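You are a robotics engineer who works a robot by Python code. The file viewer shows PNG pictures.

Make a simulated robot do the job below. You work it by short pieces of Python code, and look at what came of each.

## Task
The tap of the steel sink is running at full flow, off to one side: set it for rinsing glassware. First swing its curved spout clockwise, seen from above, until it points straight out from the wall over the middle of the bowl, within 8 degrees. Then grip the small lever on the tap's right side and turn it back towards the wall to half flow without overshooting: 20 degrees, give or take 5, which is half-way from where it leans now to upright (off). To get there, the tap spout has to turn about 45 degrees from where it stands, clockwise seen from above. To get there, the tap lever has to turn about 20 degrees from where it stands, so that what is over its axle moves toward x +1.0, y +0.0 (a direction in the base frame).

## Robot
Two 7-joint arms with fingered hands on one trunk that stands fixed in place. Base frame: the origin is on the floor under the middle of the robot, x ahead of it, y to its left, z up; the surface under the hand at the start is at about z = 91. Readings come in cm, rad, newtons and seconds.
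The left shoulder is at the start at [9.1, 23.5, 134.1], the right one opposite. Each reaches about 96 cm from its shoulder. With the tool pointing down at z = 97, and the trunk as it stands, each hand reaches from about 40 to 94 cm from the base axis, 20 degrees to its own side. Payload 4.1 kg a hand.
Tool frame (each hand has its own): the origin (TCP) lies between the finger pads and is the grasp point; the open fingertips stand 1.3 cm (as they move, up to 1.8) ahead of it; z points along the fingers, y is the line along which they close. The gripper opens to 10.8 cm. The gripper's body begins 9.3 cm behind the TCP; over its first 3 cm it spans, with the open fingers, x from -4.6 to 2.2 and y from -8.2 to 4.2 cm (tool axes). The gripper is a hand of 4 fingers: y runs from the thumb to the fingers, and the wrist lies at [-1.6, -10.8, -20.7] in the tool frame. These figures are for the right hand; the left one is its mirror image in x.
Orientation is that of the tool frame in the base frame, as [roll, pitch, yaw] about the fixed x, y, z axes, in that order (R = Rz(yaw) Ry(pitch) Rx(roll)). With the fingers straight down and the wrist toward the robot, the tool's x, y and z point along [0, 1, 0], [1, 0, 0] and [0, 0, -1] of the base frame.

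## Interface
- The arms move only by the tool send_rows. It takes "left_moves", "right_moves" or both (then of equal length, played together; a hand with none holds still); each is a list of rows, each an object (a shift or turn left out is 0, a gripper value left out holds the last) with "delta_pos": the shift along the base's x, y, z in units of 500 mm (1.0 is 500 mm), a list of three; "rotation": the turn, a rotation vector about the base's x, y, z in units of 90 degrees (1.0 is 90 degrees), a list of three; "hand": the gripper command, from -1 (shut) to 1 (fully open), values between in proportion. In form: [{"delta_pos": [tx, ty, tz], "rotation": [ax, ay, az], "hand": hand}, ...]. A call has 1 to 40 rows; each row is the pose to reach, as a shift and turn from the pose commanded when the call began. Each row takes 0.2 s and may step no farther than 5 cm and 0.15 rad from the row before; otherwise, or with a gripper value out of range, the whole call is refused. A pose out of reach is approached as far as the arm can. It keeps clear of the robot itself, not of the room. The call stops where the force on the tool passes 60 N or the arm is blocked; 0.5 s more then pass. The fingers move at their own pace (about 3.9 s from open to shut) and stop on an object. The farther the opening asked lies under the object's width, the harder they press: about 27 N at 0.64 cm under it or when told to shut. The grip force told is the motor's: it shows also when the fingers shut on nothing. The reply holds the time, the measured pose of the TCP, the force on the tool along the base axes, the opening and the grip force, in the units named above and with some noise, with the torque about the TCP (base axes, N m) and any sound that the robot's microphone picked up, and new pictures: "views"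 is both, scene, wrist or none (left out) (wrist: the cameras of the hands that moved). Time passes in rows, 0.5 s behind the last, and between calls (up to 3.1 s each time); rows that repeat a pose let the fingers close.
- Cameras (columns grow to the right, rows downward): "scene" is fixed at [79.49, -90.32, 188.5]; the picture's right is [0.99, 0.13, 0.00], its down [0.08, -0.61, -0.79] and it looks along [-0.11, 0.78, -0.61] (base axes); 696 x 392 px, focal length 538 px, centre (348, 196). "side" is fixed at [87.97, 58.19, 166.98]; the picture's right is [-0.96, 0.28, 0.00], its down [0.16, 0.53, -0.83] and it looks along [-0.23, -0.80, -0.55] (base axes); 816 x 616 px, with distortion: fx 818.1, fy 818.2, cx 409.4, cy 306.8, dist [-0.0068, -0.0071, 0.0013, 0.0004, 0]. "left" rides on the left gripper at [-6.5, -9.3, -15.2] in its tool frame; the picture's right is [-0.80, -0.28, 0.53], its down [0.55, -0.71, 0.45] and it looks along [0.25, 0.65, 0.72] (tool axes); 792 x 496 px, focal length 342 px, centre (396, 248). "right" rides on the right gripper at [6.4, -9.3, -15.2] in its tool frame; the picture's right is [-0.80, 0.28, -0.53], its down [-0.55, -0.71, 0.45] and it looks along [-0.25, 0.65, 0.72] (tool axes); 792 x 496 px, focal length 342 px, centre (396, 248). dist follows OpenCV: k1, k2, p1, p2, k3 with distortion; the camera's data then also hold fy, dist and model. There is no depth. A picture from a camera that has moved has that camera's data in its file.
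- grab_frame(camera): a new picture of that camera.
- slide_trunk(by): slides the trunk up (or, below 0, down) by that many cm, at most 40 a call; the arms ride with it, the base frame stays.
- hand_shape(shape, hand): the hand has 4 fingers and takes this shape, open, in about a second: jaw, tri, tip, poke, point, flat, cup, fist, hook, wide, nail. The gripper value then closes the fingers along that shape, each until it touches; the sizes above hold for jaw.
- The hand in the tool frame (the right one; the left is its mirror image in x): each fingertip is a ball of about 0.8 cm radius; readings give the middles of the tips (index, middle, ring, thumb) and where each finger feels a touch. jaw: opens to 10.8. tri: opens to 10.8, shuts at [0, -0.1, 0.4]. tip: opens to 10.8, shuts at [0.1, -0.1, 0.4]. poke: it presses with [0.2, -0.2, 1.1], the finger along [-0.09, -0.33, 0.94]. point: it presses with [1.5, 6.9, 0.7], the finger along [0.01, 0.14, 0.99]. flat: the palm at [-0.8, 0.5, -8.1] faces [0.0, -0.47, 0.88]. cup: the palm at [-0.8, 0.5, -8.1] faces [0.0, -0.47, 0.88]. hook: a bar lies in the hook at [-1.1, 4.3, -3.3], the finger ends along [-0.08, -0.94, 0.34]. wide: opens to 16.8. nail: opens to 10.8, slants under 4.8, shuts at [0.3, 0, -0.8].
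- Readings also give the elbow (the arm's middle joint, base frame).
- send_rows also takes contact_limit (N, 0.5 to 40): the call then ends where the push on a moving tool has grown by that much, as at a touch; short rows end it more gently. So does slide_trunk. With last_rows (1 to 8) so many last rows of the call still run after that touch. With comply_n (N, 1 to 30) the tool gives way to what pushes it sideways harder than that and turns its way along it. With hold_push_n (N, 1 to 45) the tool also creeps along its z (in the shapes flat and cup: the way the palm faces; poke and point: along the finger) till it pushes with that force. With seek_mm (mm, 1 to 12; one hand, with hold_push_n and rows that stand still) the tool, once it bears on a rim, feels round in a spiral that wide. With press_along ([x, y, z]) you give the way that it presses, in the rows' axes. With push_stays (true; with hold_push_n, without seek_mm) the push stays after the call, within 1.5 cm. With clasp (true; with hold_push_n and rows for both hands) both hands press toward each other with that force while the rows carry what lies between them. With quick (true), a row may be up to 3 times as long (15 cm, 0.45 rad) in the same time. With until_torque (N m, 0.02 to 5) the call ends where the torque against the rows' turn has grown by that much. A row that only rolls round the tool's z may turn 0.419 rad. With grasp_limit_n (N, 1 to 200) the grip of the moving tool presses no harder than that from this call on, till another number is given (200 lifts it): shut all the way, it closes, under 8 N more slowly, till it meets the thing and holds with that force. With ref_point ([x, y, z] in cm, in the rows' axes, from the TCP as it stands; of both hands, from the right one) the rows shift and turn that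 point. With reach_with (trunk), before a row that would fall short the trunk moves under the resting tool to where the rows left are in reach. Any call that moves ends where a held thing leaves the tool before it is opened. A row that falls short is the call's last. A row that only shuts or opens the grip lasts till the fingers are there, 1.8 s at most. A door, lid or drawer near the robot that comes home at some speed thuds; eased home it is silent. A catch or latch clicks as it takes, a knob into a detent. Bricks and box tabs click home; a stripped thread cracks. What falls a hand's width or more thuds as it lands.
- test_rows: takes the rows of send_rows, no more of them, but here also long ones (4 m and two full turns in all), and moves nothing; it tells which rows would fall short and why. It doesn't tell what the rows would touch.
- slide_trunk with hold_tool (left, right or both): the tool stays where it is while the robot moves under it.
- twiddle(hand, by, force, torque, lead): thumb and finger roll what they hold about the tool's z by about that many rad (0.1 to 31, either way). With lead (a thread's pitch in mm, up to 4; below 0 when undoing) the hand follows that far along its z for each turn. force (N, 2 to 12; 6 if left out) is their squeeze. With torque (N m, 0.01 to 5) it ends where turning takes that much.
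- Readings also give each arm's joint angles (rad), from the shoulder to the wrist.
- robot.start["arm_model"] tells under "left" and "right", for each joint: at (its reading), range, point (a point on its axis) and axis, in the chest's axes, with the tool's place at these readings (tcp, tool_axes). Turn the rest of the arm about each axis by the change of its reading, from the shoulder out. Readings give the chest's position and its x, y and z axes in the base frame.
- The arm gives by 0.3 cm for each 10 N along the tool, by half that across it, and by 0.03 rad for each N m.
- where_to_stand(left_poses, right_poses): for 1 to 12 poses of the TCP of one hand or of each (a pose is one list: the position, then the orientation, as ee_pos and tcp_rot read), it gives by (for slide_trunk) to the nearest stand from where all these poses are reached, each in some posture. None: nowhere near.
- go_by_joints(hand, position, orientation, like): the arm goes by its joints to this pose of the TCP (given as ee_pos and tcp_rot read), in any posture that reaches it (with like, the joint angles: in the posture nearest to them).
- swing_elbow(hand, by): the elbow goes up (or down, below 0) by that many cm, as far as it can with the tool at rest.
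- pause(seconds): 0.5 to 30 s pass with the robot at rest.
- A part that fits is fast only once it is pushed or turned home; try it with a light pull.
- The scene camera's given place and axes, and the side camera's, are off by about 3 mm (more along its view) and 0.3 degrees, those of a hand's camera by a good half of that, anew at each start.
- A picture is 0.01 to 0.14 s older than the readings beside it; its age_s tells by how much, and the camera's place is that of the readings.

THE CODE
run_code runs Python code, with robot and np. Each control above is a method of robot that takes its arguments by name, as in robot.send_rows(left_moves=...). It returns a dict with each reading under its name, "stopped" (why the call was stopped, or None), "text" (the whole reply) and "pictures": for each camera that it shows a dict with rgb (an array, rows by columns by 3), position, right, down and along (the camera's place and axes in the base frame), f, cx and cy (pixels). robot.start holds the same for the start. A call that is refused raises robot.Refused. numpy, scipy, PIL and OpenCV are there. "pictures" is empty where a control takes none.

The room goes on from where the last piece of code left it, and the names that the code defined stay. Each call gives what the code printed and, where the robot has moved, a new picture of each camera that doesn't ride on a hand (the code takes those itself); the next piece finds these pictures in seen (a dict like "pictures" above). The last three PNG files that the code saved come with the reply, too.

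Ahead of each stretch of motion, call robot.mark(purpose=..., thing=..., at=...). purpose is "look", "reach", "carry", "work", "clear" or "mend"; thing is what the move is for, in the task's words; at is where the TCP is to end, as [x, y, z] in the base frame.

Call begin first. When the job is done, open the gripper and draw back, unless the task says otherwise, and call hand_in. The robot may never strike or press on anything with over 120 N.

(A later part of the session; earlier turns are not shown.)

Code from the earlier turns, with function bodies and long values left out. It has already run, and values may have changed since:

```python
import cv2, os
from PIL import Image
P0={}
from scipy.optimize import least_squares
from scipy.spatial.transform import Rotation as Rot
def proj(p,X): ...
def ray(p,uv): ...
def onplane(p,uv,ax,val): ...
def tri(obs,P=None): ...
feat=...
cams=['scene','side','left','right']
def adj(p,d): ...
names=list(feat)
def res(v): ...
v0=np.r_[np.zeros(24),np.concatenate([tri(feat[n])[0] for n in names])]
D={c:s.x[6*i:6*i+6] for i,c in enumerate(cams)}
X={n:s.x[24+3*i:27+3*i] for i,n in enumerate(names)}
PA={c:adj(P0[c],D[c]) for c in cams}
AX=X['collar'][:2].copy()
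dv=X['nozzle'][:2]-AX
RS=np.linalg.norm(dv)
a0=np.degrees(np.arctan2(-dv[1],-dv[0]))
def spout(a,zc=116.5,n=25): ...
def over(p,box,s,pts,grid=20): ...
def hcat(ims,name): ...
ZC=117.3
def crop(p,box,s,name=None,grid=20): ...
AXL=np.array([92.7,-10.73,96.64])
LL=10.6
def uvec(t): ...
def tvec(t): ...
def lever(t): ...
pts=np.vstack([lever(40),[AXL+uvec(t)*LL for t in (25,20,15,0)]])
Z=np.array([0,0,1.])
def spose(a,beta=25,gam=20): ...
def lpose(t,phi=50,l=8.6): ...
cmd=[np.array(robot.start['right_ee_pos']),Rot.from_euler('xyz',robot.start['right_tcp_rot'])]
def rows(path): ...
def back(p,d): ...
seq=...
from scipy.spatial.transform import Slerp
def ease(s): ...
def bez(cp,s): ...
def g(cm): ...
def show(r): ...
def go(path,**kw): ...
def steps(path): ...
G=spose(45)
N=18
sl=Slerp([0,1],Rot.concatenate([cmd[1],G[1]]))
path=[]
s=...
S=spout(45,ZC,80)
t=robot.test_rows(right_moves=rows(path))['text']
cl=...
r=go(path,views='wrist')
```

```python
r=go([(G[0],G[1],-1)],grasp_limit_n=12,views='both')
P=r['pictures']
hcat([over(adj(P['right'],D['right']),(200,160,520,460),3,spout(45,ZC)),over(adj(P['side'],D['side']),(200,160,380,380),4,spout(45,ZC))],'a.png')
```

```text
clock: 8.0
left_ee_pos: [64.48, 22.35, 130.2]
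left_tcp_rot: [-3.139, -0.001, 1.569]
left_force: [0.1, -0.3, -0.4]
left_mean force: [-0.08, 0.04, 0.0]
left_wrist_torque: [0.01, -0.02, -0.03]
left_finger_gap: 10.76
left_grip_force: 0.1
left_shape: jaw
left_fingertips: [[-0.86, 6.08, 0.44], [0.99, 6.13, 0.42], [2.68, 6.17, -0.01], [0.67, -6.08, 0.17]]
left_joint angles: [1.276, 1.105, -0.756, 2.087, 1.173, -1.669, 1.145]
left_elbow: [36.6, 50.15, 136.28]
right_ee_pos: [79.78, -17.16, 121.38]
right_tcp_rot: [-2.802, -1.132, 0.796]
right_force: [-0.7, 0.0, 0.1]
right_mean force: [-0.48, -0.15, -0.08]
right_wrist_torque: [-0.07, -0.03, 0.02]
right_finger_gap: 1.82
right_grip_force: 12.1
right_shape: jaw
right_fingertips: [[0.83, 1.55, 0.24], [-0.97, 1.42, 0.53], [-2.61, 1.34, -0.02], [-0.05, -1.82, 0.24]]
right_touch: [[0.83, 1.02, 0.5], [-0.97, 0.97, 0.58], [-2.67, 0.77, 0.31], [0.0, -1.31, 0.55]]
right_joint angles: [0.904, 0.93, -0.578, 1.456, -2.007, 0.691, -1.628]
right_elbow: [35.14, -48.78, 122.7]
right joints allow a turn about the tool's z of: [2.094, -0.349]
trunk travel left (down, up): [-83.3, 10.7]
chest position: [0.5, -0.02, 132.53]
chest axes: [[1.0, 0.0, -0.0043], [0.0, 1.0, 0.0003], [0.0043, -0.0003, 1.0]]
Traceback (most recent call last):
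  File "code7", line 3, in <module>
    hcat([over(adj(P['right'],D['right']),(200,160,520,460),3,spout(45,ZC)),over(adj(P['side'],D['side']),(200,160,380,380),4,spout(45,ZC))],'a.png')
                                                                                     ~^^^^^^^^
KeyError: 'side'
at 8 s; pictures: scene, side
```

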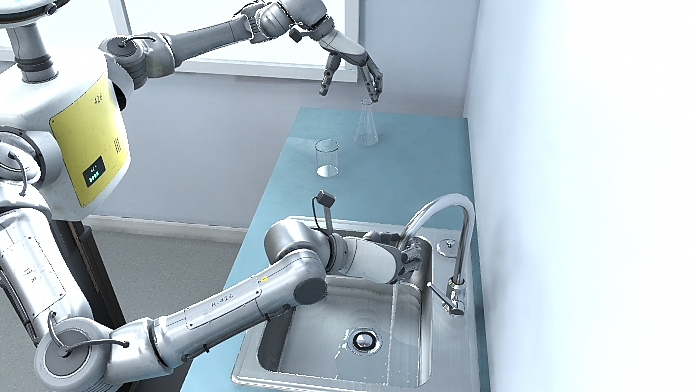

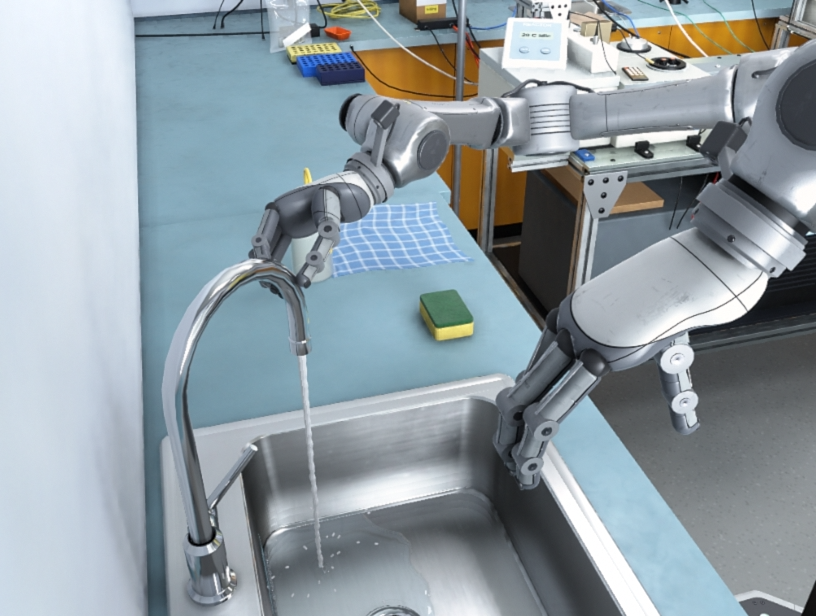

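```python
N=16
path=[spose(45-44.5*ease(i/N)) for i in range(1,N+1)]
print(steps(path));t=robot.test_rows(right_moves=rows(path))['text'];print(t);assert t.startswith('every row')
robot.mark(purpose='work',thing='tap spout',at=path[-1][0].tolist())
r=go(path)
def grab(cs=cams): return {c:adj(robot.grab_frame(camera=c)['pictures'][c],D[c]) for c in cs}
P=grab()
pts=spout(0,ZC)
hcat([over(P['scene'],(320,140,500,330),4,pts),over(P['side'],(140,240,460,616),2,pts)],'a.png')
hcat([over(P['left'],(0,0,792,496),1,pts,0),over(P['right'],(0,0,792,496),1,pts,0)],'b.png')
```

```text
(np.float64(1.3104239505167714), 0.07243372059241139)
every row is in reach
right fingertips at the last pose, as now bent (base frame): [[75.6, -5.8, 121.8], [75.0, -5.7, 120.1], [73.8, -5.7, 118.8], [74.2, -2.7, 121.5]]
clock: 11.7
left_ee_pos: [64.42, 22.42, 130.12]
left_tcp_rot: [-3.141, 0.0, 1.569]
left_force: [0.2, 0.5, -0.7]
left_wrist_torque: [0.0, 0.0, 0.01]
left_finger_gap: 10.76
left_grip_force: 0.1
left_shape: jaw
left_fingertips: [[-0.86, 6.08, 0.44], [0.99, 6.13, 0.42], [2.68, 6.17, -0.01], [0.67, -6.08, 0.17]]
left_joint angles: [1.276, 1.105, -0.757, 2.086, 1.171, -1.669, 1.143]
left_elbow: [36.75, 50.2, 136.16]
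right_ee_pos: [74.29, -4.31, 121.39]
right_tcp_rot: [-2.787, -1.132, 0.002]
right_force: [-5.7, -0.5, 2.1]
right_wrist_torque: [-0.07, 0.01, 0.05]
right_finger_gap: 1.84
right_grip_force: 12.0
right_shape: jaw
right_fingertips: [[0.98, 1.41, 0.35], [-0.98, 1.48, 0.39], [-2.61, 1.34, -0.02], [-0.05, -1.82, 0.24]]
right_touch: [[0.8, 0.93, 0.54], [-0.97, 0.79, 0.64], [-2.73, 0.78, 0.38], [-0.03, -1.33, 0.57]]
right_joint angles: [1.347, 0.621, -1.063, 1.784, -2.824, 1.766, -0.234]
right_elbow: [45.44, -34.7, 130.69]
right joints allow a turn about the tool's z of: [3.84, -1.222]
trunk travel left (down, up): [-83.3, 10.7]
chest position: [0.47, 0.21, 132.63]
chest axes: [[1.0, 0.0, -0.0035], [0.0, 1.0, -0.0009], [0.0035, 0.0009, 1.0]]
at 12 s; pictures: scene, side, a.png, b.png
```

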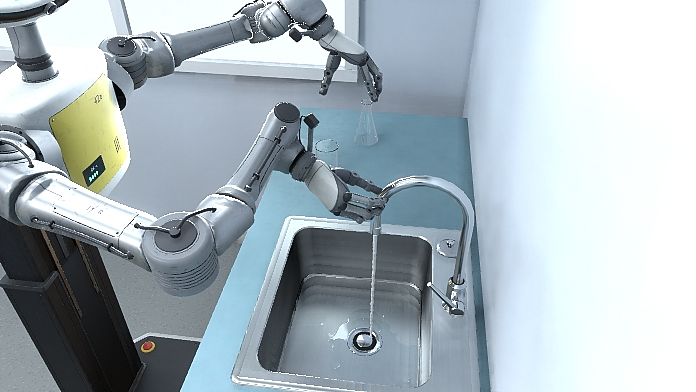

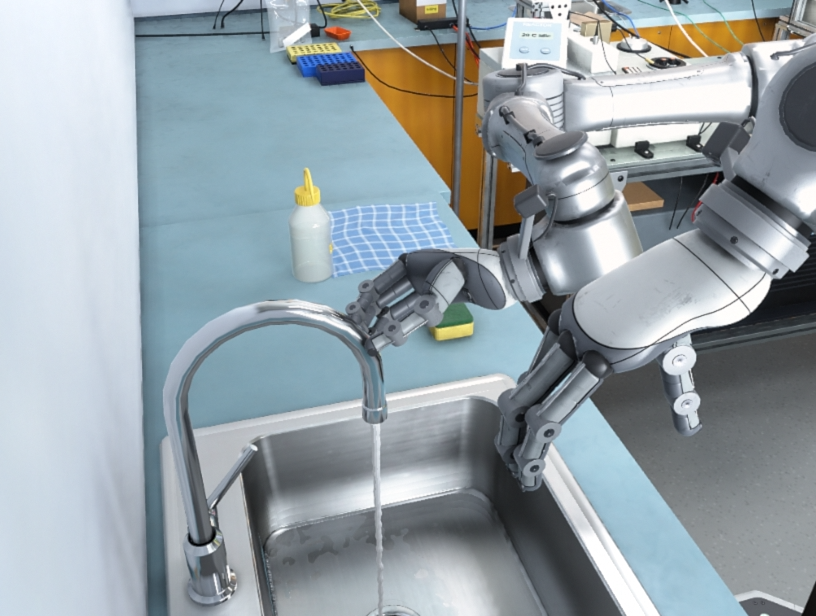

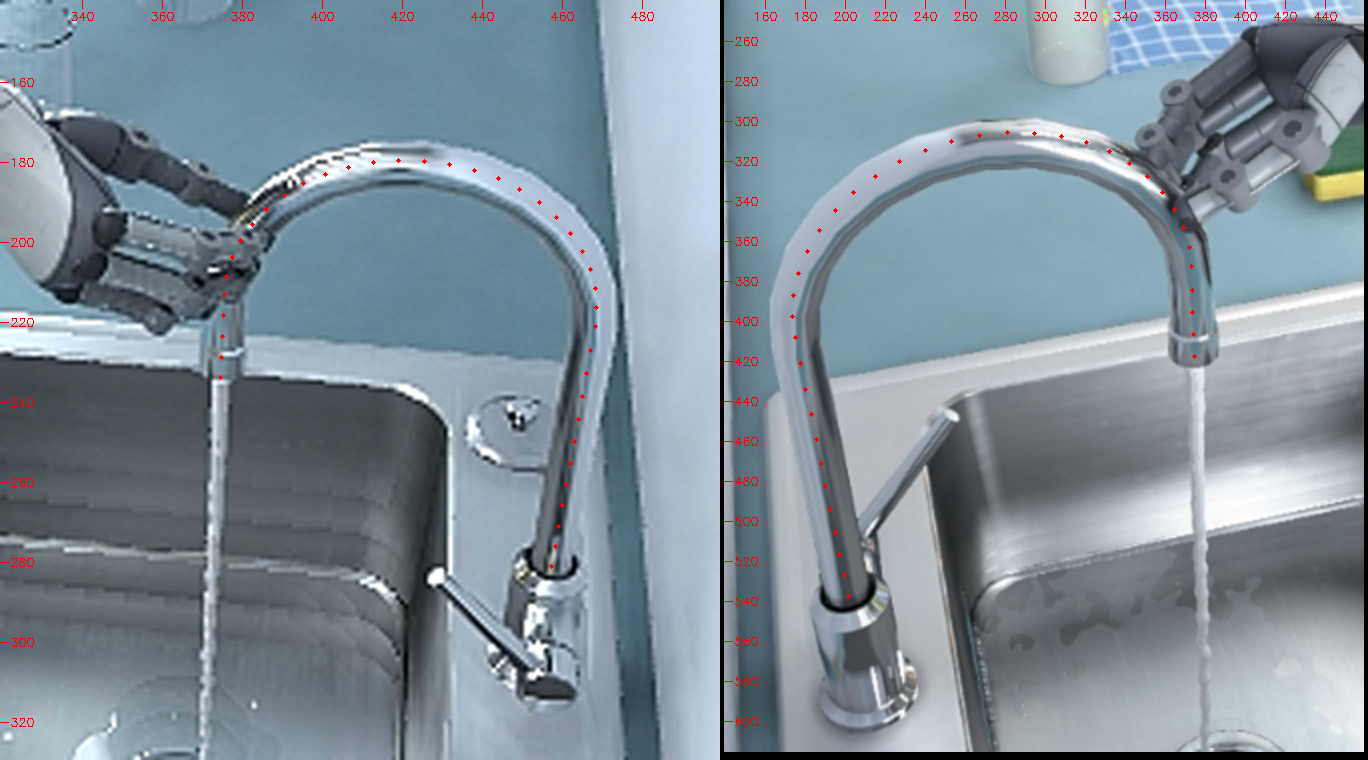

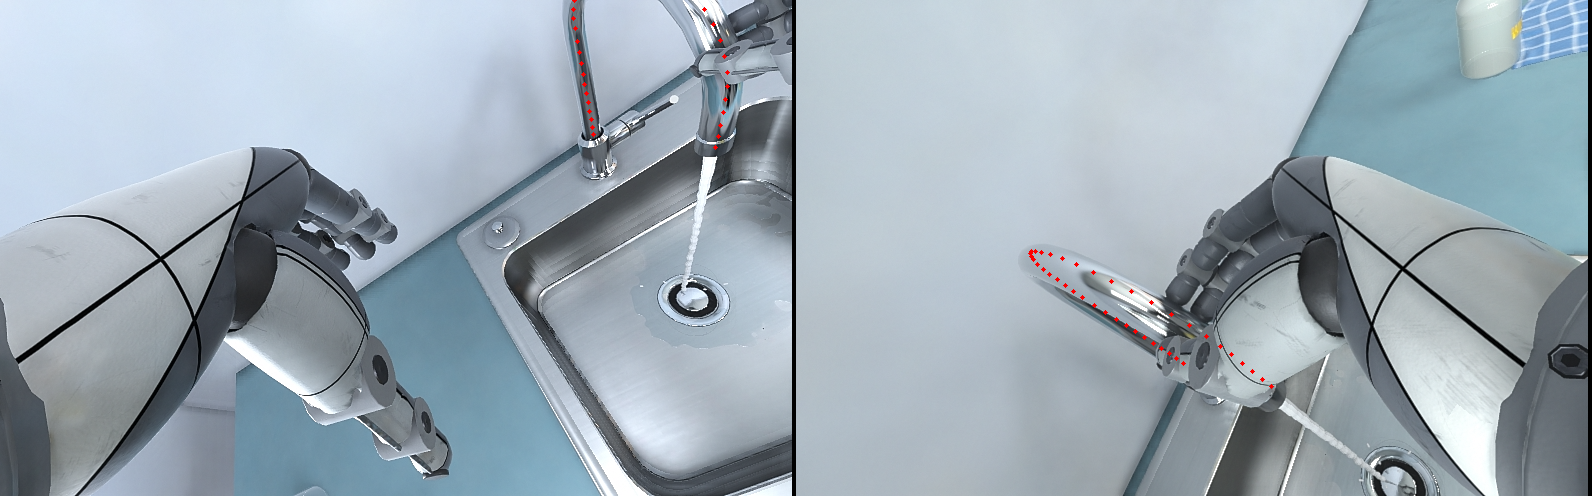

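```python
print('bottle',onplane(PA['side'],(314,272),2,91.3),'sponge',onplane(PA['side'],(447,320),2,92))
def lpt(t,l): return np.array([92.7,-9.75-0.98*l/LL,96.7])+uvec(t)*l
def lever(t,n=11): return np.array([lpt(t,l) for l in np.linspace(0,LL,n)])
def lpose(t,phi=52,l=8.6):
    u=uvec(t);y=tvec(t);f=np.radians(phi);z=-u*np.cos(f)+np.array([0,1,0])*np.sin(f)
    return lpt(t,l),Rot.from_matrix(np.c_[np.cross(y,z),y,z])
def spheres(q,gap):
    h=gap/2+.8
    L=[([.9,h,.4],.8),([-1,h,.4],.8),([-2.8,h,0],.8),([-.4,-h,.3],.8),([-.5,-h-.8,-2],1.2),([-.5,-h-1,-5],1.4),([-.5,-4.5,-8],2),
       ([1.3,h+1.2,-2.5],1.2),([-3.5,h+1.2,-2.5],1.2),([1.3,4,-6],1.4),([-3.7,4,-6],1.4),([-1.3,0,-9.5],4),([-1.3,-3,-12],4),([-1.6,-7,-16],4.5),([-1.6,-10.8,-20.7],6),([6.4,-9.3,-15.2],2.8)]
    return q[0]+q[1].apply([a for a,b in L]),np.array([b for a,b in L])
S0=spout(0,ZC,80);W=np.array([[73.7,-4.16,z] for z in np.linspace(85,111.5,40)])
def clear(q,gap,t=40):
    c,rad=spheres(q,gap);f=lambda O,r:(np.linalg.norm(c[:,None]-O[None],axis=2).min(1)-rad-r).min()
    return np.array([f(S0,1.2),f(W,.5),f(lever(t,40),.55),(99.6-c[:,0]-rad).min(),(c[:,2]-rad-91.8).min()])
A=(cmd[0].copy(),cmd[1]);G2=lpose(40);E=back(G2,1.0)
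N=27;sl=Slerp([0,1],Rot.concatenate([A[1],E[1]]))
cp=[A[0],back(A,13)[0],[66,-22,119],back(G2,12)[0],E[0]]
ss=np.linspace(0,1,400);C=np.array([bez(cp,s) for s in ss]);al=np.r_[0,np.cumsum(np.linalg.norm(np.diff(C,axis=0),axis=1))]
path=[]
for i in range(1,N+1):
    f=ease(i/N);s=np.interp(f*al[-1],al,ss)
    path.append((bez(cp,s),sl(ease(np.clip((f-0.04)/0.86,0,1))),g(5.0)))
print(al[-1],steps(path))
for q in path: print(q[0],clear(q,5))
print('turn',[clear(lpose(t),1,t) for t in(40,30,20)],clear(lpose(20),5,20))
print(robot.test_rows(right_moves=rows(path+[lpose(40),lpose(30),lpose(18)]))['text'])
```

```text
bottle [ 69.31 -68.24  91.3 ] sponge [ 51.53 -46.    92.  ]
40.528962477068205 (np.float64(2.248709296886489), 0.13744356499580293)
[ 74.47  -4.38 121.38] [ 1.15  6.35 16.74 22.57 25.55]
[ 74.07  -4.56 121.56] [ 1.17  6.57 17.11 22.96 25.73]
[ 73.43  -4.87 121.83] [ 1.3   6.96 17.67 23.6  26.  ]
[ 72.6   -5.34 122.16] [ 1.66  7.55 18.41 24.42 26.33]
[ 71.62  -6.04 122.49] [ 2.32  8.38 19.24 25.38 26.69]
[ 70.55  -7.   122.75] [ 3.25  9.41 20.09 26.39 27.  ]
[ 69.53  -8.28 122.83] [ 4.36 10.6  20.82 27.32 27.16]
[ 68.76  -9.89 122.6 ] [ 5.52 11.46 21.27 27.97 27.07]
[ 68.46 -11.69 121.96] [ 6.59 11.57 21.23 28.12 26.63]
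[ 68.75 -13.42 120.93] [ 7.47 11.43 20.65 27.68 25.87]
[ 69.56 -14.91 119.63] [ 8.19 11.14 19.62 26.72 24.91]
[ 70.75 -16.06 118.18] [ 8.83 10.83 18.26 25.41 23.78]
[ 72.19 -16.87 116.68] [ 9.37 10.64 16.71 23.9  21.58]
[ 73.77 -17.37 115.16] [ 9.8  10.65 15.03 22.14 19.48]
[ 75.43 -17.59 113.68] [10.16 10.87 13.31 20.19 17.62]
[ 77.1  -17.54 112.24] [10.56 11.19 11.48 18.05 16.01]
[ 78.72 -17.28 110.88] [11.09 11.47  9.68 16.06 14.62]
[ 80.26 -16.82 109.6 ] [11.68 11.71  7.97 14.25 13.41]
[ 81.68 -16.21 108.43] [12.27 11.87  6.41 12.65 12.33]
[ 82.95 -15.49 107.36] [10.93 11.97  5.06 11.28 11.36]
[ 84.04 -14.69 106.43] [ 9.61 12.    3.79 10.14 10.47]
[ 84.94 -13.87 105.62] [ 8.43 11.97  2.84  9.23  9.68]
[ 85.64 -13.08 104.96] [ 7.38 11.91  2.25  8.52  9.01]
[ 86.16 -12.38 104.44] [ 6.55 11.69  2.01  8.01  8.49]
[ 86.51 -11.82 104.06] [ 5.87 11.51  1.95  7.66  8.12]
[ 86.71 -11.46 103.84] [ 5.45 11.39  1.95  7.46  7.89]
[ 86.78 -11.33 103.76] [ 5.3  11.35  1.96  7.39  7.81]
turn [array([ 5.33, 11.42, -0.05,  8.46,  7.34]), array([ 4.52, 11.14, -0.05,  6.73, 10.29]), array([ 3.83, 11.76, -0.05,  4.95, 10.55])] [ 3.52 11.76  1.95  4.   10.58]
right hand would fall short: row 12, 13, 14, 15, 16, 17, 18, 19, 20, 21, 22, 23, 24, 25, 26, 27, 28, 29, 30 (row 12: joint 3, 5 at its end (1 is at the shoulder); short by 2.0 cm and 0.122 rad; another posture of the arm reaches the last pose; with reach_with the robot looks for a place from which the rows are in reach)
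right fingertips at the last pose, as now bent (base frame): [[91.2, -9.9, 105.9], [91.7, -11.0, 104.5], [91.9, -12.3, 103.4], [88.4, -10.5, 104.2]]
at 12 s; pictures: scene, side
```

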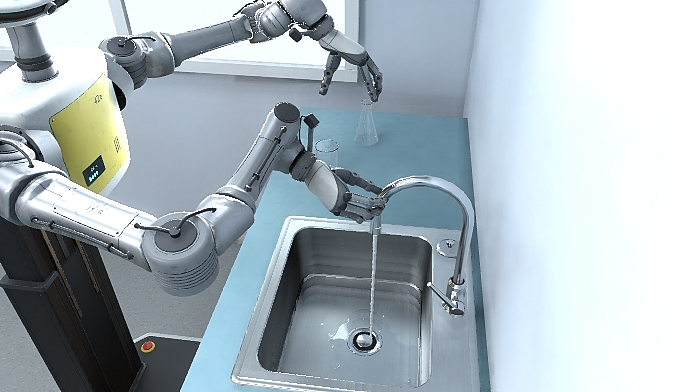

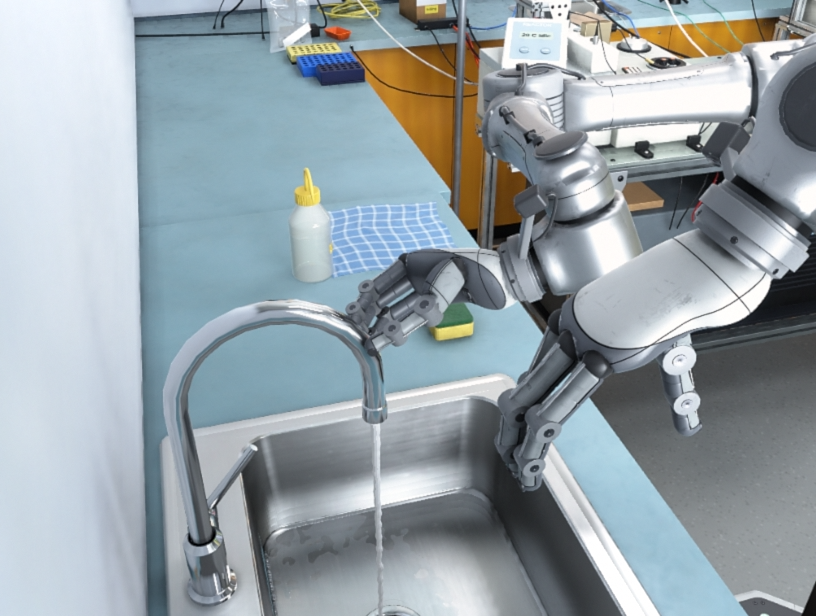

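```python
M=robot.start['arm_model']['right'];RG=np.array(M['range']);PT=np.array(M['point']);AXS=np.array(M['axis']);AXS/=np.linalg.norm(AXS,axis=1)[:,None]
CH=np.array(r['chest position']);CA=np.array(r['chest axes']).T
def fk(q,dz=0):
    R=np.eye(3);t=np.zeros(3);J=[];Ax=[]
    for i in range(7):
        J.append(R@PT[i]+t);Ax.append(R@AXS[i])
        Ri=cv2.Rodrigues(AXS[i]*(q[i]-M['at'][i]))[0]
        t=t+R@(PT[i]-Ri@PT[i]);R=R@Ri
    o=CH+[0,0,dz]
    return CA@(R@np.array(M['tcp'])+t)+o,CA@R@np.array(M['tool_axes']).T,np.array(J)@CA.T+o,np.array(Ax)@CA.T
qn=np.array(r['right_joint angles']);print(fk(qn)[0],fk(qn)[2])
def jac(q):
    p,R,J,Ax=fk(q);return p,R,np.vstack([np.cross(Ax,p-J).T,20*Ax.T])
def ik(pose,q,it=30):
    q=q.copy()
    for _ in range(it):
        p,R,Jm=jac(q);e=np.r_[pose[0]-p,20*cv2.Rodrigues(pose[1].as_matrix()@R.T)[0].ravel()]
        if np.linalg.norm(e)<.01:break
        d=Jm.T@np.linalg.solve(Jm@Jm.T+.3*np.eye(6),e);q+=d*min(1,.3/np.abs(d).max())
    return q,np.linalg.norm(e)
def manifold(pose,q,n=14):
    out=[]
    for sg in(-1,1):
        qq=q.copy();v=np.linalg.svd(jac(qq)[2])[2][-1]*sg;L=[]
        for k in range(n):
            w=np.linalg.svd(jac(qq)[2])[2][-1];v=w*np.sign(w@v);qq,e=ik(pose,qq+.25*v);L.append(qq)
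        out=L[::-1]+[q] if sg<0 else out+L
    return out
q=qn.copy()
for i,p in enumerate(path):
    q,e=ik(p,q)
    if i%2==0:print(i,q,round(e,2),fk(q)[2][3])
for m in manifold(path[-1],q): print(m,fk(m)[2][3],'ok' if ((m>RG[:,0])&(m<RG[:,1])).all() else '')
```

```text
[ 73.91  -4.16 121.79] [[  6.94 -16.32 132.68]
 [  9.07 -23.17 134.31]
 [ 19.7  -27.36 133.08]
 [ 45.69 -34.22 130.68]
 [ 50.61 -24.48 132.22]
 [ 52.2   -1.26 130.05]
 [ 56.99  -2.82 127.84]]
0 [ 1.34  0.62 -1.07  1.77 -2.83  1.75 -0.24] 0.01 [ 45.64 -34.32 130.48]
2 [ 1.34  0.64 -1.06  1.81 -2.82  1.77 -0.23] 0.01 [ 45.46 -34.97 130.75]
4 [ 1.34  0.69 -1.06  1.89 -2.8   1.8  -0.23] 0.0 [ 44.95 -36.54 131.21]
6 [ 1.32  0.78 -1.07  2.02 -2.8   1.79 -0.24] 0.0 [ 43.61 -39.79 131.81]
8 [ 1.28  0.92 -1.11  2.14 -2.87  1.64 -0.28] 0.0 [ 40.74 -44.82 132.3 ]
10 [ 1.21  1.07 -1.2   2.15 -3.03  1.35 -0.33] 0.0 [ 37.01 -49.48 132.39]
12 [ 1.15  1.14 -1.27  2.05 -3.27  0.99 -0.35] 0.0 [ 34.62 -51.79 131.81]
14 [ 1.09  1.13 -1.3   1.87 -3.57  0.66 -0.29] 0.01 [ 34.3  -51.86 129.88]
16 [ 1.    1.03 -1.21  1.67 -3.96  0.39 -0.15] 0.0 [ 34.98 -50.35 125.78]
18 [ 0.82  0.84 -0.94  1.47 -4.61  0.12  0.18] 0.0 [ 34.78 -46.82 117.79]
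20 [ 0.96  0.79 -1.24  1.27 -5.    0.34  0.66] 0.0 [ 38.18 -43.81 119.72]
22 [ 1.    0.71 -1.32  1.14 -5.04  0.4   0.74] 0.0 [ 39.84 -40.96 119.44]
24 [ 1.02  0.66 -1.35  1.07 -5.06  0.43  0.78] 0.0 [ 40.7  -39.01 119.07]
26 [ 1.03  0.64 -1.36  1.04 -5.06  0.44  0.79] 0.0 [ 40.97 -38.32 118.91]
[ 1.37 -0.04 -3.75  0.81 -3.21  1.29  1.46] [ 44.53 -15.36 121.76] 
[ 1.42  0.   -3.57  0.84 -3.35  1.29  1.38] [ 45.28 -16.09 123.62] 
[ 1.46  0.06 -3.39  0.87 -3.48  1.28  1.3 ] [ 45.96 -17.23 125.4 ] 
[ 1.5   0.13 -3.22  0.9  -3.62  1.26  1.21] [ 46.53 -18.8  127.03] 
[ 1.51  0.2  -3.05  0.93 -3.75  1.23  1.13] [ 46.95 -20.75 128.38] 
[ 1.52  0.28 -2.88  0.96 -3.88  1.18  1.05] [ 47.17 -23.03 129.35] 
[ 1.51  0.36 -2.71  0.98 -4.01  1.11  0.97] [ 47.16 -25.53 129.87] 
[ 1.48  0.43 -2.54  1.   -4.14  1.04  0.9 ] [ 46.91 -28.1  129.88] 
[ 1.44  0.5  -2.37  1.02 -4.26  0.96  0.83] [ 46.43 -30.6  129.37] 
[ 1.39  0.56 -2.19  1.04 -4.38  0.87  0.78] [ 45.75 -32.91 128.37] 
[ 1.32  0.61 -2.02  1.05 -4.49  0.77  0.74] [ 44.91 -34.89 126.94] 
[ 1.25  0.64 -1.84  1.05 -4.62  0.68  0.72] [ 43.95 -36.48 125.16] 
[ 1.17  0.66 -1.67  1.06 -4.75  0.59  0.71] [ 42.92 -37.59 123.14] 
[ 1.1   0.66 -1.51  1.05 -4.9   0.51  0.73] [ 41.9  -38.2  120.99] 
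[ 1.03  0.64 -1.36  1.04 -5.06  0.44  0.79] [ 40.97 -38.32 118.91] 
[ 0.97  0.62 -1.24  1.02 -5.24  0.4   0.87] [ 40.18 -38.04 117.06] 
[ 0.93  0.59 -1.15  0.99 -5.43  0.37  0.98] [ 39.56 -37.5  115.51] 
[ 0.9   0.56 -1.07  0.95 -5.62  0.37  1.11] [ 39.09 -36.8  114.22] 
[ 0.87  0.52 -0.99  0.9  -5.81  0.37  1.23] [ 38.72 -35.99 113.13] 
[ 0.85  0.49 -0.91  0.85 -6.01  0.39  1.35] [ 38.44 -35.08 112.2 ] 
[ 0.83  0.45 -0.82  0.8  -6.2   0.42  1.47] [ 38.23 -34.09 111.39] 
[ 0.82  0.42 -0.71  0.76 -6.39  0.45  1.57] [ 38.07 -33.02 110.71] 
[ 0.81  0.38 -0.6   0.71 -6.58  0.49  1.66] [ 37.97 -31.9  110.15] 
[ 0.8   0.34 -0.47  0.67 -6.76  0.53  1.74] [ 37.93 -30.75 109.71] 
[ 0.8   0.29 -0.34  0.63 -6.95  0.58  1.8 ] [ 37.93 -29.57 109.38] 
[ 0.8   0.25 -0.19  0.61 -7.13  0.62  1.84] [ 37.98 -28.41 109.17] 
[ 0.8   0.21 -0.03  0.58 -7.31  0.67  1.88] [ 38.06 -27.25 109.06] 
[ 0.81  0.17  0.13  0.57 -7.49  0.72  1.9 ] [ 38.18 -26.11 109.05] 
[ 0.82  0.13  0.3   0.56 -7.66  0.78  1.92] [ 38.32 -24.98 109.13]
at 12 s; pictures: none, as the robot has not moved
```

```python
def lpose(t,phi,dl,l=8.6):
    u=lpt(t,1)-lpt(t,0);u/=np.linalg.norm(u);y=Rot.from_rotvec(u*np.radians(dl)).apply(tvec(t));a=np.cross(u,y)
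    f=np.radians(phi);z=-u*np.cos(f)+a*np.sin(f)
    return lpt(t,l),Rot.from_matrix(np.c_[np.cross(y,z),y,z])
def mkpath(G2,N=27,mid=[66,-22,121],short=1.0,r0=.04,r1=.9):
    E=back(G2,short);sl=Slerp([0,1],Rot.concatenate([A[1],E[1]]))
    cp=[A[0],back(A,12)[0],mid,back(G2,11)[0],E[0]]
    ss=np.linspace(0,1,200);C=np.array([bez(cp,s) for s in ss]);al=np.r_[0,np.cumsum(np.linalg.norm(np.diff(C,axis=0),axis=1))]
    path=[]
    for i in range(1,N+1):
        f=ease(i/N);s=np.interp(f*al[-1],al,ss);k=np.clip((f-r0)/(r1-r0),0,1)
        path.append((bez(cp,s),sl(.5*k+.5*ease(k)),g(5.0)))
    return path
for phi in(0,15,30,45,60):
  for dl in(-30,-15,0,15,30,45,60):
    pp=mkpath(lpose(40,phi,dl),14)+[lpose(t,phi,dl) for t in(40,30,19)]
    q=qn.copy();Q=[]
    for p in pp: q,e=ik(p,q);Q.append(q)
    Q=np.array(Q);mg=np.minimum(Q-RG[:,0],RG[:,1]-Q)[4:].min(0)
    cl=np.min([clear(p,5) for p in pp[4:]],0)
    print(phi,dl,'q40',Q[-3],'q19',Q[-1],'marg %.2f j%d'%(mg.min(),mg.argmin()+1),'cl',cl[[0,1,3,4]])
```

```text
0 -30 q40 [ 1.34  0.53 -1.46  1.18 -2.98  1.1  -1.  ] q19 [ 1.44  0.44 -1.38  0.74 -2.38  0.92 -1.62] marg -0.12 j5 cl [-2.78 -0.68  4.98  8.59]
0 -15 q40 [ 1.36  0.58 -1.55  1.24 -3.07  0.96 -1.08] q19 [ 1.49  0.51 -1.57  0.8  -2.25  0.7  -1.76] marg -0.20 j5 cl [-3.13 -0.8   4.89  8.38]
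0 0 q40 [ 1.39  0.62 -1.62  1.27 -3.15  0.81 -1.16] q19 [ 1.59  0.52 -1.92  0.79 -1.94  0.39 -1.96] marg -0.29 j5 cl [-2.12 -0.83  4.95  8.31]
0 15 q40 [ 1.42  0.66 -1.7   1.28 -3.26  0.64 -1.23] q19 [ 1.8   0.26 -2.75  0.75 -2.08 -0.1  -1.2 ] marg -0.40 j5 cl [0.17 1.37 4.28 8.39]
0 30 q40 [ 1.45  0.68 -1.75  1.27 -3.38  0.46 -1.28] q19 [ 1.73  0.39 -2.38  0.77 -2.76 -0.14 -1.09] marg -0.52 j5 cl [0.99 4.09 3.95 8.61]
0 45 q40 [ 1.46  0.69 -1.76  1.24 -3.55  0.27 -1.32] q19 [ 1.63  0.46 -2.06  0.73 -3.28 -0.3  -1.07] marg -0.69 j5 cl [0.65 6.21 3.98 8.96]
0 60 q40 [ 1.44  0.69 -1.71  1.19 -3.75  0.06 -1.36] q19 [ 1.49  0.44 -1.62  0.55 -3.73 -0.62 -1.2 ] marg -0.89 j5 cl [1.01 5.77 4.38 9.41]
15 -30 q40 [ 1.27  0.61 -1.46  1.28 -3.22  0.95 -0.71] q19 [ 1.44  0.56 -1.53  0.91 -2.41  0.69 -1.29] marg -0.35 j5 cl [-2.55 -0.3   5.37  8.55]
15 -15 q40 [ 1.29  0.66 -1.51  1.29 -3.3   0.77 -0.8 ] q19 [ 1.58  0.56 -1.92  0.86 -2.15  0.34 -1.39] marg -0.44 j5 cl [-0.54  1.21  5.12  8.33]
15 0 q40 [ 1.31  0.7  -1.55  1.28 -3.4   0.57 -0.89] q19 [ 1.72  0.42 -2.38  0.81 -2.4  -0.01 -0.91] marg -0.54 j5 cl [1.91 2.99 4.61 8.25]
15 15 q40 [ 1.32  0.72 -1.56  1.24 -3.5   0.34 -0.98] q19 [ 1.65  0.47 -2.18  0.77 -2.95 -0.16 -0.75] marg -0.64 j5 cl [2.5  5.22 3.81 8.31]
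15 30 q40 [ 1.33  0.72 -1.53  1.16 -3.6   0.1  -1.09] q19 [ 1.53  0.48 -1.85  0.62 -3.4  -0.42 -0.78] marg -0.74 j5 cl [1.51 7.53 3.36 8.51]
15 45 q40 [ 1.34  0.69 -1.49  1.06 -3.68 -0.16 -1.23] q19 [ 1.38  0.27 -0.55  0.22 -4.66 -0.93 -0.97] marg -1.79 j5 cl [0.92 9.18 3.3  8.85]
15 60 q40 [ 1.37  0.63 -1.46  0.91 -3.73 -0.42 -1.39] q19 [ 1.3   0.33 -0.59  0.46 -4.68 -1.09 -1.03] marg -1.82 j5 cl [0.96 8.21 3.62 9.29]
30 -30 q40 [ 1.17  0.64 -1.43  1.3  -3.55  0.83 -0.37] q19 [ 1.44  0.62 -1.65  1.02 -2.7   0.5  -0.77] marg -0.69 j5 cl [1.26 2.48 5.72 8.43]
30 -15 q40 [ 1.17  0.69 -1.42  1.28 -3.69  0.59 -0.43] q19 [ 1.54  0.6  -1.89  0.96 -2.85  0.2  -0.6 ] marg -0.83 j5 cl [3.69 4.63 5.29 8.3 ]
30 0 q40 [ 1.14  0.71 -1.33  1.23 -3.87  0.31 -0.5 ] q19 [ 1.5   0.59 -1.83  0.89 -3.27 -0.04 -0.41] marg -1.01 j5 cl [3.42 6.93 4.25 8.2 ]
30 15 q40 [ 1.08  0.68 -1.12  1.12 -3.97 -0.05 -0.72] q19 [ 1.36  0.55 -1.41  0.71 -3.79 -0.4  -0.41] marg -1.11 j5 cl [2.6  9.17 3.39 8.25]
30 30 q40 [ 1.15  0.64 -1.08  0.93 -3.85 -0.38 -1.02] q19 [ 1.39  0.27 -0.33  0.09 -4.65 -0.95 -0.85] marg -1.78 j5 cl [ 1.96 10.29  2.88  8.44]
30 45 q40 [ 1.27  0.54 -1.14  0.64 -3.77 -0.69 -1.26] q19 [ 1.41  0.26 -0.37  0.08 -4.66 -1.1  -1.  ] marg -1.80 j5 cl [ 1.26 10.44  2.52  8.75]
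30 60 q40 [ 1.18  0.35 -0.36  0.57 -4.72 -1.09 -1.22] q19 [ 1.23  0.35 -0.44  0.57 -4.71 -1.3  -0.88] marg -1.86 j5 cl [ 0.91 10.39  2.42  9.18]
45 -30 q40 [ 1.06  0.61 -1.38  1.22 -4.    0.75  0.07] q19 [ 1.32  0.65 -1.54  1.11 -3.25  0.45 -0.23] marg -1.14 j5 cl [4.56 5.6  5.85 4.13]
45 -15 q40 [ 1.01  0.64 -1.27  1.18 -4.35  0.48  0.16] q19 [ 1.31  0.66 -1.53  1.03 -3.61  0.17 -0.05] marg -1.49 j5 cl [4.39 8.24 5.04 5.58]
45 0 q40 [ 1.02  0.62 -1.32  1.04 -5.03  0.39  0.7 ] q19 [ 1.31  0.59 -1.83  0.88 -5.06  0.35  1.43] marg -2.20 j5 cl [ 3.51 10.27  3.89  7.74]
45 15 q40 [ 0.95  0.44 -0.41  0.78 -4.22 -0.67 -0.89] q19 [ 1.09  0.32 -0.17  0.61 -4.75 -0.89 -0.39] marg -1.89 j5 cl [ 2.69 10.59  3.03  8.21]
45 30 q40 [ 1.13  0.29  0.06  0.42 -4.71 -1.07 -1.08] q19 [ 1.2   0.31 -0.16  0.42 -4.71 -1.13 -0.62] marg -1.86 j5 cl [ 2.04 10.79  2.19  8.38]
45 45 q40 [ 1.3   0.3  -0.08  0.17 -4.68 -1.21 -1.27] q19 [ 1.35  0.3  -0.2   0.17 -4.69 -1.33 -0.88] marg -1.83 j5 cl [ 1.68 10.89  1.51  8.67]
45 60 q40 [ 1.24  0.32 -0.28  0.42 -4.71 -1.32 -1.18] q19 [ 1.28  0.33 -0.32  0.42 -4.71 -1.48 -0.86] marg -1.85 j5 cl [ 0.97 10.88 -0.24  9.09]
60 -30 q40 [ 0.99  0.5  -1.38  0.99 -4.51  0.82  0.64] q19 [ 1.14  0.62 -1.35  1.11 -3.87  0.44  0.27] marg -1.65 j5 cl [ 5.13  8.31  5.87 -0.47]
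60 -15 q40 [ 1.    0.49 -1.4   0.82 -4.97  0.73  0.98] q19 [ 1.09  0.58 -1.36  0.96 -4.81  0.3   1.07] marg -2.11 j5 cl [ 4.54 10.1   4.62  1.43]
60 0 q40 [ 1.18  0.36 -2.18  0.46 -4.72  1.03  1.35] q19 [ 1.25  0.32 -2.46  0.33 -4.75  0.88  1.92] marg -2.44 j5 cl [ 3.66 10.56  3.55  4.06]
60 15 q40 [ 1.03  0.23  0.38  0.52 -4.73 -1.16 -0.95] q19 [ 1.09  0.27  0.13  0.52 -4.73 -1.1  -0.47] marg -1.87 j5 cl [ 2.84 10.88  2.68  7.26]
60 30 q40 [ 1.11  0.28  0.21  0.45 -4.72 -1.29 -0.97] q19 [ 1.15  0.29  0.07  0.45 -4.72 -1.31 -0.56] marg -1.86 j5 cl [ 2.18 11.08  1.5   8.34]
60 45 q40 [ 1.27  0.31  0.03  0.21 -4.7  -1.42 -1.12] q19 [ 1.3   0.32 -0.02  0.21 -4.71 -1.51 -0.77] marg -1.85 j5 cl [ 1.82 11.14  0.68  8.62]
60 60 q40 [ 1.38  0.3  -0.21  0.08 -4.7  -1.46 -1.24] q19 [ 1.4   0.31 -0.22  0.08 -4.71 -1.57 -0.93] marg -1.85 j5 cl [ 1.17 11.08 -4.18  9.02]
at 12 s; pictures: none, as the robot has not moved
```

```python
PHI,DL=45,0
G2=lpose(40,PHI,DL)
qg,e=ik(G2,np.array([1.03,.64,-1.36,1.04,-1.92,-.44,-2.35]));print(qg,e)
for m in manifold(G2,qg,6): print(m,fk(m)[2][3],'ok' if ((m>RG[:,0])&(m<RG[:,1])).all() else '')
q=qg.copy()
for t in(35,30,25,20,18): q,e=ik(lpose(t,PHI,DL),q);print(t,q,e)
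def jpath(G2,qg,N=28,short=1.0,b0=13,b1=14):
    E=back(G2,short)
    q0,_=ik(A,qn);q1,_=ik(back(A,3),q0);q3,_=ik(E,qg);q2,_=ik(back(E,3),q3)
    q1=q0+(q1-q0)*b0/3;q2=q3+(q2-q3)*b1/3
    ss=np.linspace(0,1,200);Q=[bez([q0,q1,q2,q3],s) for s in ss];F=[fk(q) for q in Q]
    al=np.r_[0,np.cumsum([np.hypot(np.linalg.norm(b[0]-a[0]),20*Rot.from_matrix(b[1]@a[1].T).magnitude()) for a,b in zip(F,F[1:])])]
    path=[];QQ=[]
    for i in range(1,N+1):
        q=bez([q0,q1,q2,q3],np.interp(ease(i/N)*al[-1],al,ss));f=fk(q);path.append((f[0],Rot.from_matrix(f[1]),g(5)));QQ.append(q)
    path[-1]=(E[0],E[1],g(5))
    return path,QQ
path,QQ=jpath(G2,qg)
print(steps(path))
for p,q in zip(path,QQ): print(p[0],p[1].apply([0,0,1]),clear(p,5),q)
print(robot.test_rows(right_moves=rows(path+[lpose(t,PHI,DL) for t in(40,35,30,25,18)]))['text'])
```

```text
[ 1.21  0.59 -1.62  0.6  -2.17 -0.62 -1.78] 0.00036236895542135587
[ 1.42  0.44 -2.65  0.57 -1.18 -0.93 -1.81] [ 46.42 -29.13 127.6 ] 
[ 1.39  0.47 -2.48  0.57 -1.34 -0.88 -1.82] [ 46.12 -30.29 127.1 ] ok
[ 1.36  0.5  -2.3   0.56 -1.5  -0.83 -1.83] [ 45.79 -31.34 126.52] ok
[ 1.33  0.53 -2.13  0.56 -1.66 -0.78 -1.83] [ 45.42 -32.29 125.87] ok
[ 1.29  0.55 -1.95  0.57 -1.83 -0.72 -1.82] [ 45.03 -33.15 125.16] ok
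[ 1.25  0.57 -1.78  0.58 -2.   -0.67 -1.8 ] [ 44.61 -33.93 124.4 ] ok
[ 1.21  0.59 -1.62  0.6  -2.17 -0.62 -1.78] [ 44.16 -34.64 123.58] ok
[ 1.17  0.59 -1.46  0.63 -2.35 -0.57 -1.74] [ 43.68 -35.26 122.71] ok
[ 1.13  0.6  -1.31  0.66 -2.53 -0.52 -1.68] [ 43.17 -35.8  121.77] ok
[ 1.09  0.6  -1.17  0.69 -2.71 -0.48 -1.62] [ 42.63 -36.24 120.78] ok
[ 1.05  0.59 -1.04  0.73 -2.89 -0.44 -1.53] [ 42.09 -36.57 119.76] 
[ 1.01  0.59 -0.93  0.77 -3.08 -0.4  -1.44] [ 41.53 -36.79 118.7 ] 
[ 0.97  0.57 -0.83  0.82 -3.27 -0.37 -1.33] [ 40.98 -36.88 117.62] 
35 [ 1.26  0.59 -1.69  0.6  -2.2  -0.57 -1.63] 0.0026146913308356945
30 [ 1.32  0.57 -1.77  0.58 -2.25 -0.53 -1.45] 0.0033625802531333333
25 [ 1.37  0.54 -1.88  0.53 -2.31 -0.52 -1.24] 0.004517031223551661
20 [ 1.42  0.49 -1.99  0.45 -2.39 -0.54 -1.01] 0.007086156355321008
18 [ 1.43  0.46 -2.03  0.41 -2.42 -0.56 -0.91] 0.0010508913605063396
(np.float64(1.8266821239931577), 0.11031097586947942)
[ 74.44  -4.39 121.39] [ 0.85  0.35 -0.4 ] [ 1.16  6.36 16.77 22.59 25.56] [ 1.34  0.62 -1.06  1.77 -2.83  1.75 -0.24]
[ 73.95  -4.57 121.59] [ 0.85  0.35 -0.4 ] [ 1.21  6.61 17.2  23.07 25.77] [ 1.34  0.63 -1.06  1.79 -2.82  1.76 -0.24]
[ 73.19  -4.86 121.74] [ 0.84  0.36 -0.41] [ 1.45  6.93 17.77 23.79 25.98] [ 1.34  0.65 -1.06  1.82 -2.81  1.76 -0.24]
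[ 72.45  -5.09 121.52] [ 0.82  0.38 -0.43] [ 1.8   7.01 18.09 24.43 25.9 ] [ 1.34  0.67 -1.07  1.85 -2.78  1.75 -0.27]
[ 72.02  -5.14 120.86] [ 0.79  0.41 -0.46] [ 1.74  6.67 17.92 24.72 25.44] [ 1.34  0.7  -1.08  1.87 -2.75  1.71 -0.31]
[ 71.82  -5.04 119.93] [ 0.75  0.44 -0.5 ] [ 1.5   6.02 17.43 24.75 24.6 ] [ 1.34  0.72 -1.09  1.87 -2.72  1.66 -0.36]
[ 71.76  -4.86 118.79] [ 0.7   0.47 -0.54] [ 1.16  5.15 16.71 24.64 23.56] [ 1.33  0.74 -1.1   1.87 -2.69  1.59 -0.41]
[ 71.79  -4.63 117.48] [ 0.65  0.5  -0.57] [ 0.8   4.14 15.85 24.43 22.35] [ 1.33  0.76 -1.12  1.86 -2.66  1.51 -0.47]
[ 71.89  -4.36 116.03] [ 0.59  0.53 -0.61] [ 0.46  3.07 14.82 24.15 20.99] [ 1.32  0.78 -1.14  1.84 -2.63  1.42 -0.54]
[ 72.05  -4.09 114.48] [ 0.53  0.56 -0.64] [ 0.15  1.76 13.75 23.81 19.52] [ 1.32  0.79 -1.17  1.81 -2.59  1.31 -0.62]
[ 72.29  -3.85 112.87] [ 0.45  0.59 -0.66] [ 0.05  0.93 12.67 23.24 17.96] [ 1.31  0.81 -1.2   1.77 -2.55  1.19 -0.71]
[ 72.64  -3.7  111.23] [ 0.38  0.63 -0.68] [ 0.28  0.89 11.43 22.48 16.36] [ 1.3   0.83 -1.23  1.72 -2.51  1.06 -0.81]
[ 73.17  -3.71 109.65] [ 0.31  0.66 -0.69] [ 1.29  1.28  9.81 21.59 14.8 ] [ 1.29  0.84 -1.26  1.67 -2.46  0.9  -0.92]
[ 73.98  -3.98 108.24] [ 0.25  0.69 -0.68] [ 2.25  1.85  8.04 20.52 13.43] [ 1.28  0.86 -1.3   1.59 -2.42  0.72 -1.04]
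[ 75.08  -4.6  107.13] [ 0.21  0.72 -0.66] [ 2.27  0.56  6.14 19.28 12.41] [ 1.27  0.86 -1.35  1.51 -2.37  0.53 -1.17]
[ 76.39  -5.54 106.4 ] [ 0.2   0.74 -0.64] [ 2.87 -0.37  4.26 17.99 11.83] [ 1.26  0.87 -1.39  1.43 -2.32  0.35 -1.29]
[ 77.75  -6.68 105.96] [ 0.2   0.76 -0.62] [ 3.98  0.93  2.61 16.75 11.61] [ 1.26  0.86 -1.43  1.34 -2.28  0.19 -1.39]
[ 79.07  -7.9  105.72] [ 0.22  0.77 -0.6 ] [ 5.39  2.76  1.57 15.21 11.63] [ 1.25  0.86 -1.46  1.26 -2.25  0.05 -1.48]
[ 80.31  -9.12 105.59] [ 0.25  0.77 -0.58] [ 6.89  4.61  0.7  13.82 11.57] [ 1.24  0.85 -1.49  1.19 -2.22 -0.08 -1.56]
[ 81.46 -10.27 105.52] [ 0.28  0.78 -0.56] [ 7.93  6.35  0.02 12.6  11.27] [ 1.23  0.83 -1.51  1.11 -2.2  -0.2  -1.62]
[ 82.51 -11.3  105.47] [ 0.31  0.78 -0.55] [ 7.78  7.95  0.2  11.52 10.99] [ 1.23  0.81 -1.54  1.04 -2.18 -0.3  -1.68]
[ 83.49 -12.13 105.4 ] [ 0.34  0.78 -0.53] [ 7.74  9.35  1.11 10.57 10.72] [ 1.22  0.79 -1.56  0.96 -2.17 -0.39 -1.73]
[ 84.4  -12.69 105.25] [ 0.37  0.78 -0.52] [ 7.66 10.52  1.72  9.71 10.41] [ 1.22  0.76 -1.58  0.89 -2.16 -0.47 -1.77]
[ 85.26 -12.84 104.98] [ 0.39  0.77 -0.5 ] [ 7.34 11.34  1.96  8.92  9.99] [ 1.22  0.72 -1.6   0.81 -2.15 -0.54 -1.8 ]
[ 85.99 -12.48 104.55] [ 0.4   0.77 -0.49] [ 6.68 11.57  1.99  8.23  9.19] [ 1.21  0.68 -1.61  0.73 -2.15 -0.59 -1.8 ]
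[ 86.46 -11.9  104.14] [ 0.41  0.77 -0.49] [ 5.95 11.48  1.97  7.79  8.62] [ 1.21  0.65 -1.61  0.68 -2.16 -0.61 -1.8 ]
[ 86.69 -11.47 103.87] [ 0.41  0.77 -0.49] [ 5.45 11.34  1.95  7.56  8.32] [ 1.21  0.63 -1.62  0.66 -2.16 -0.61 -1.8 ]
[ 86.76 -11.31 103.78] [ 0.41  0.77 -0.49] [ 5.28 11.28  1.96  7.49  8.23] [ 1.21  0.62 -1.62  0.65 -2.16 -0.61 -1.79]
every row is in reach
right fingertips at the last pose, as now bent (base frame): [[91.2, -9.9, 105.9], [91.7, -11.0, 104.5], [91.9, -12.4, 103.4], [88.4, -10.5, 104.2]]
at 12 s; pictures: scene, side
```

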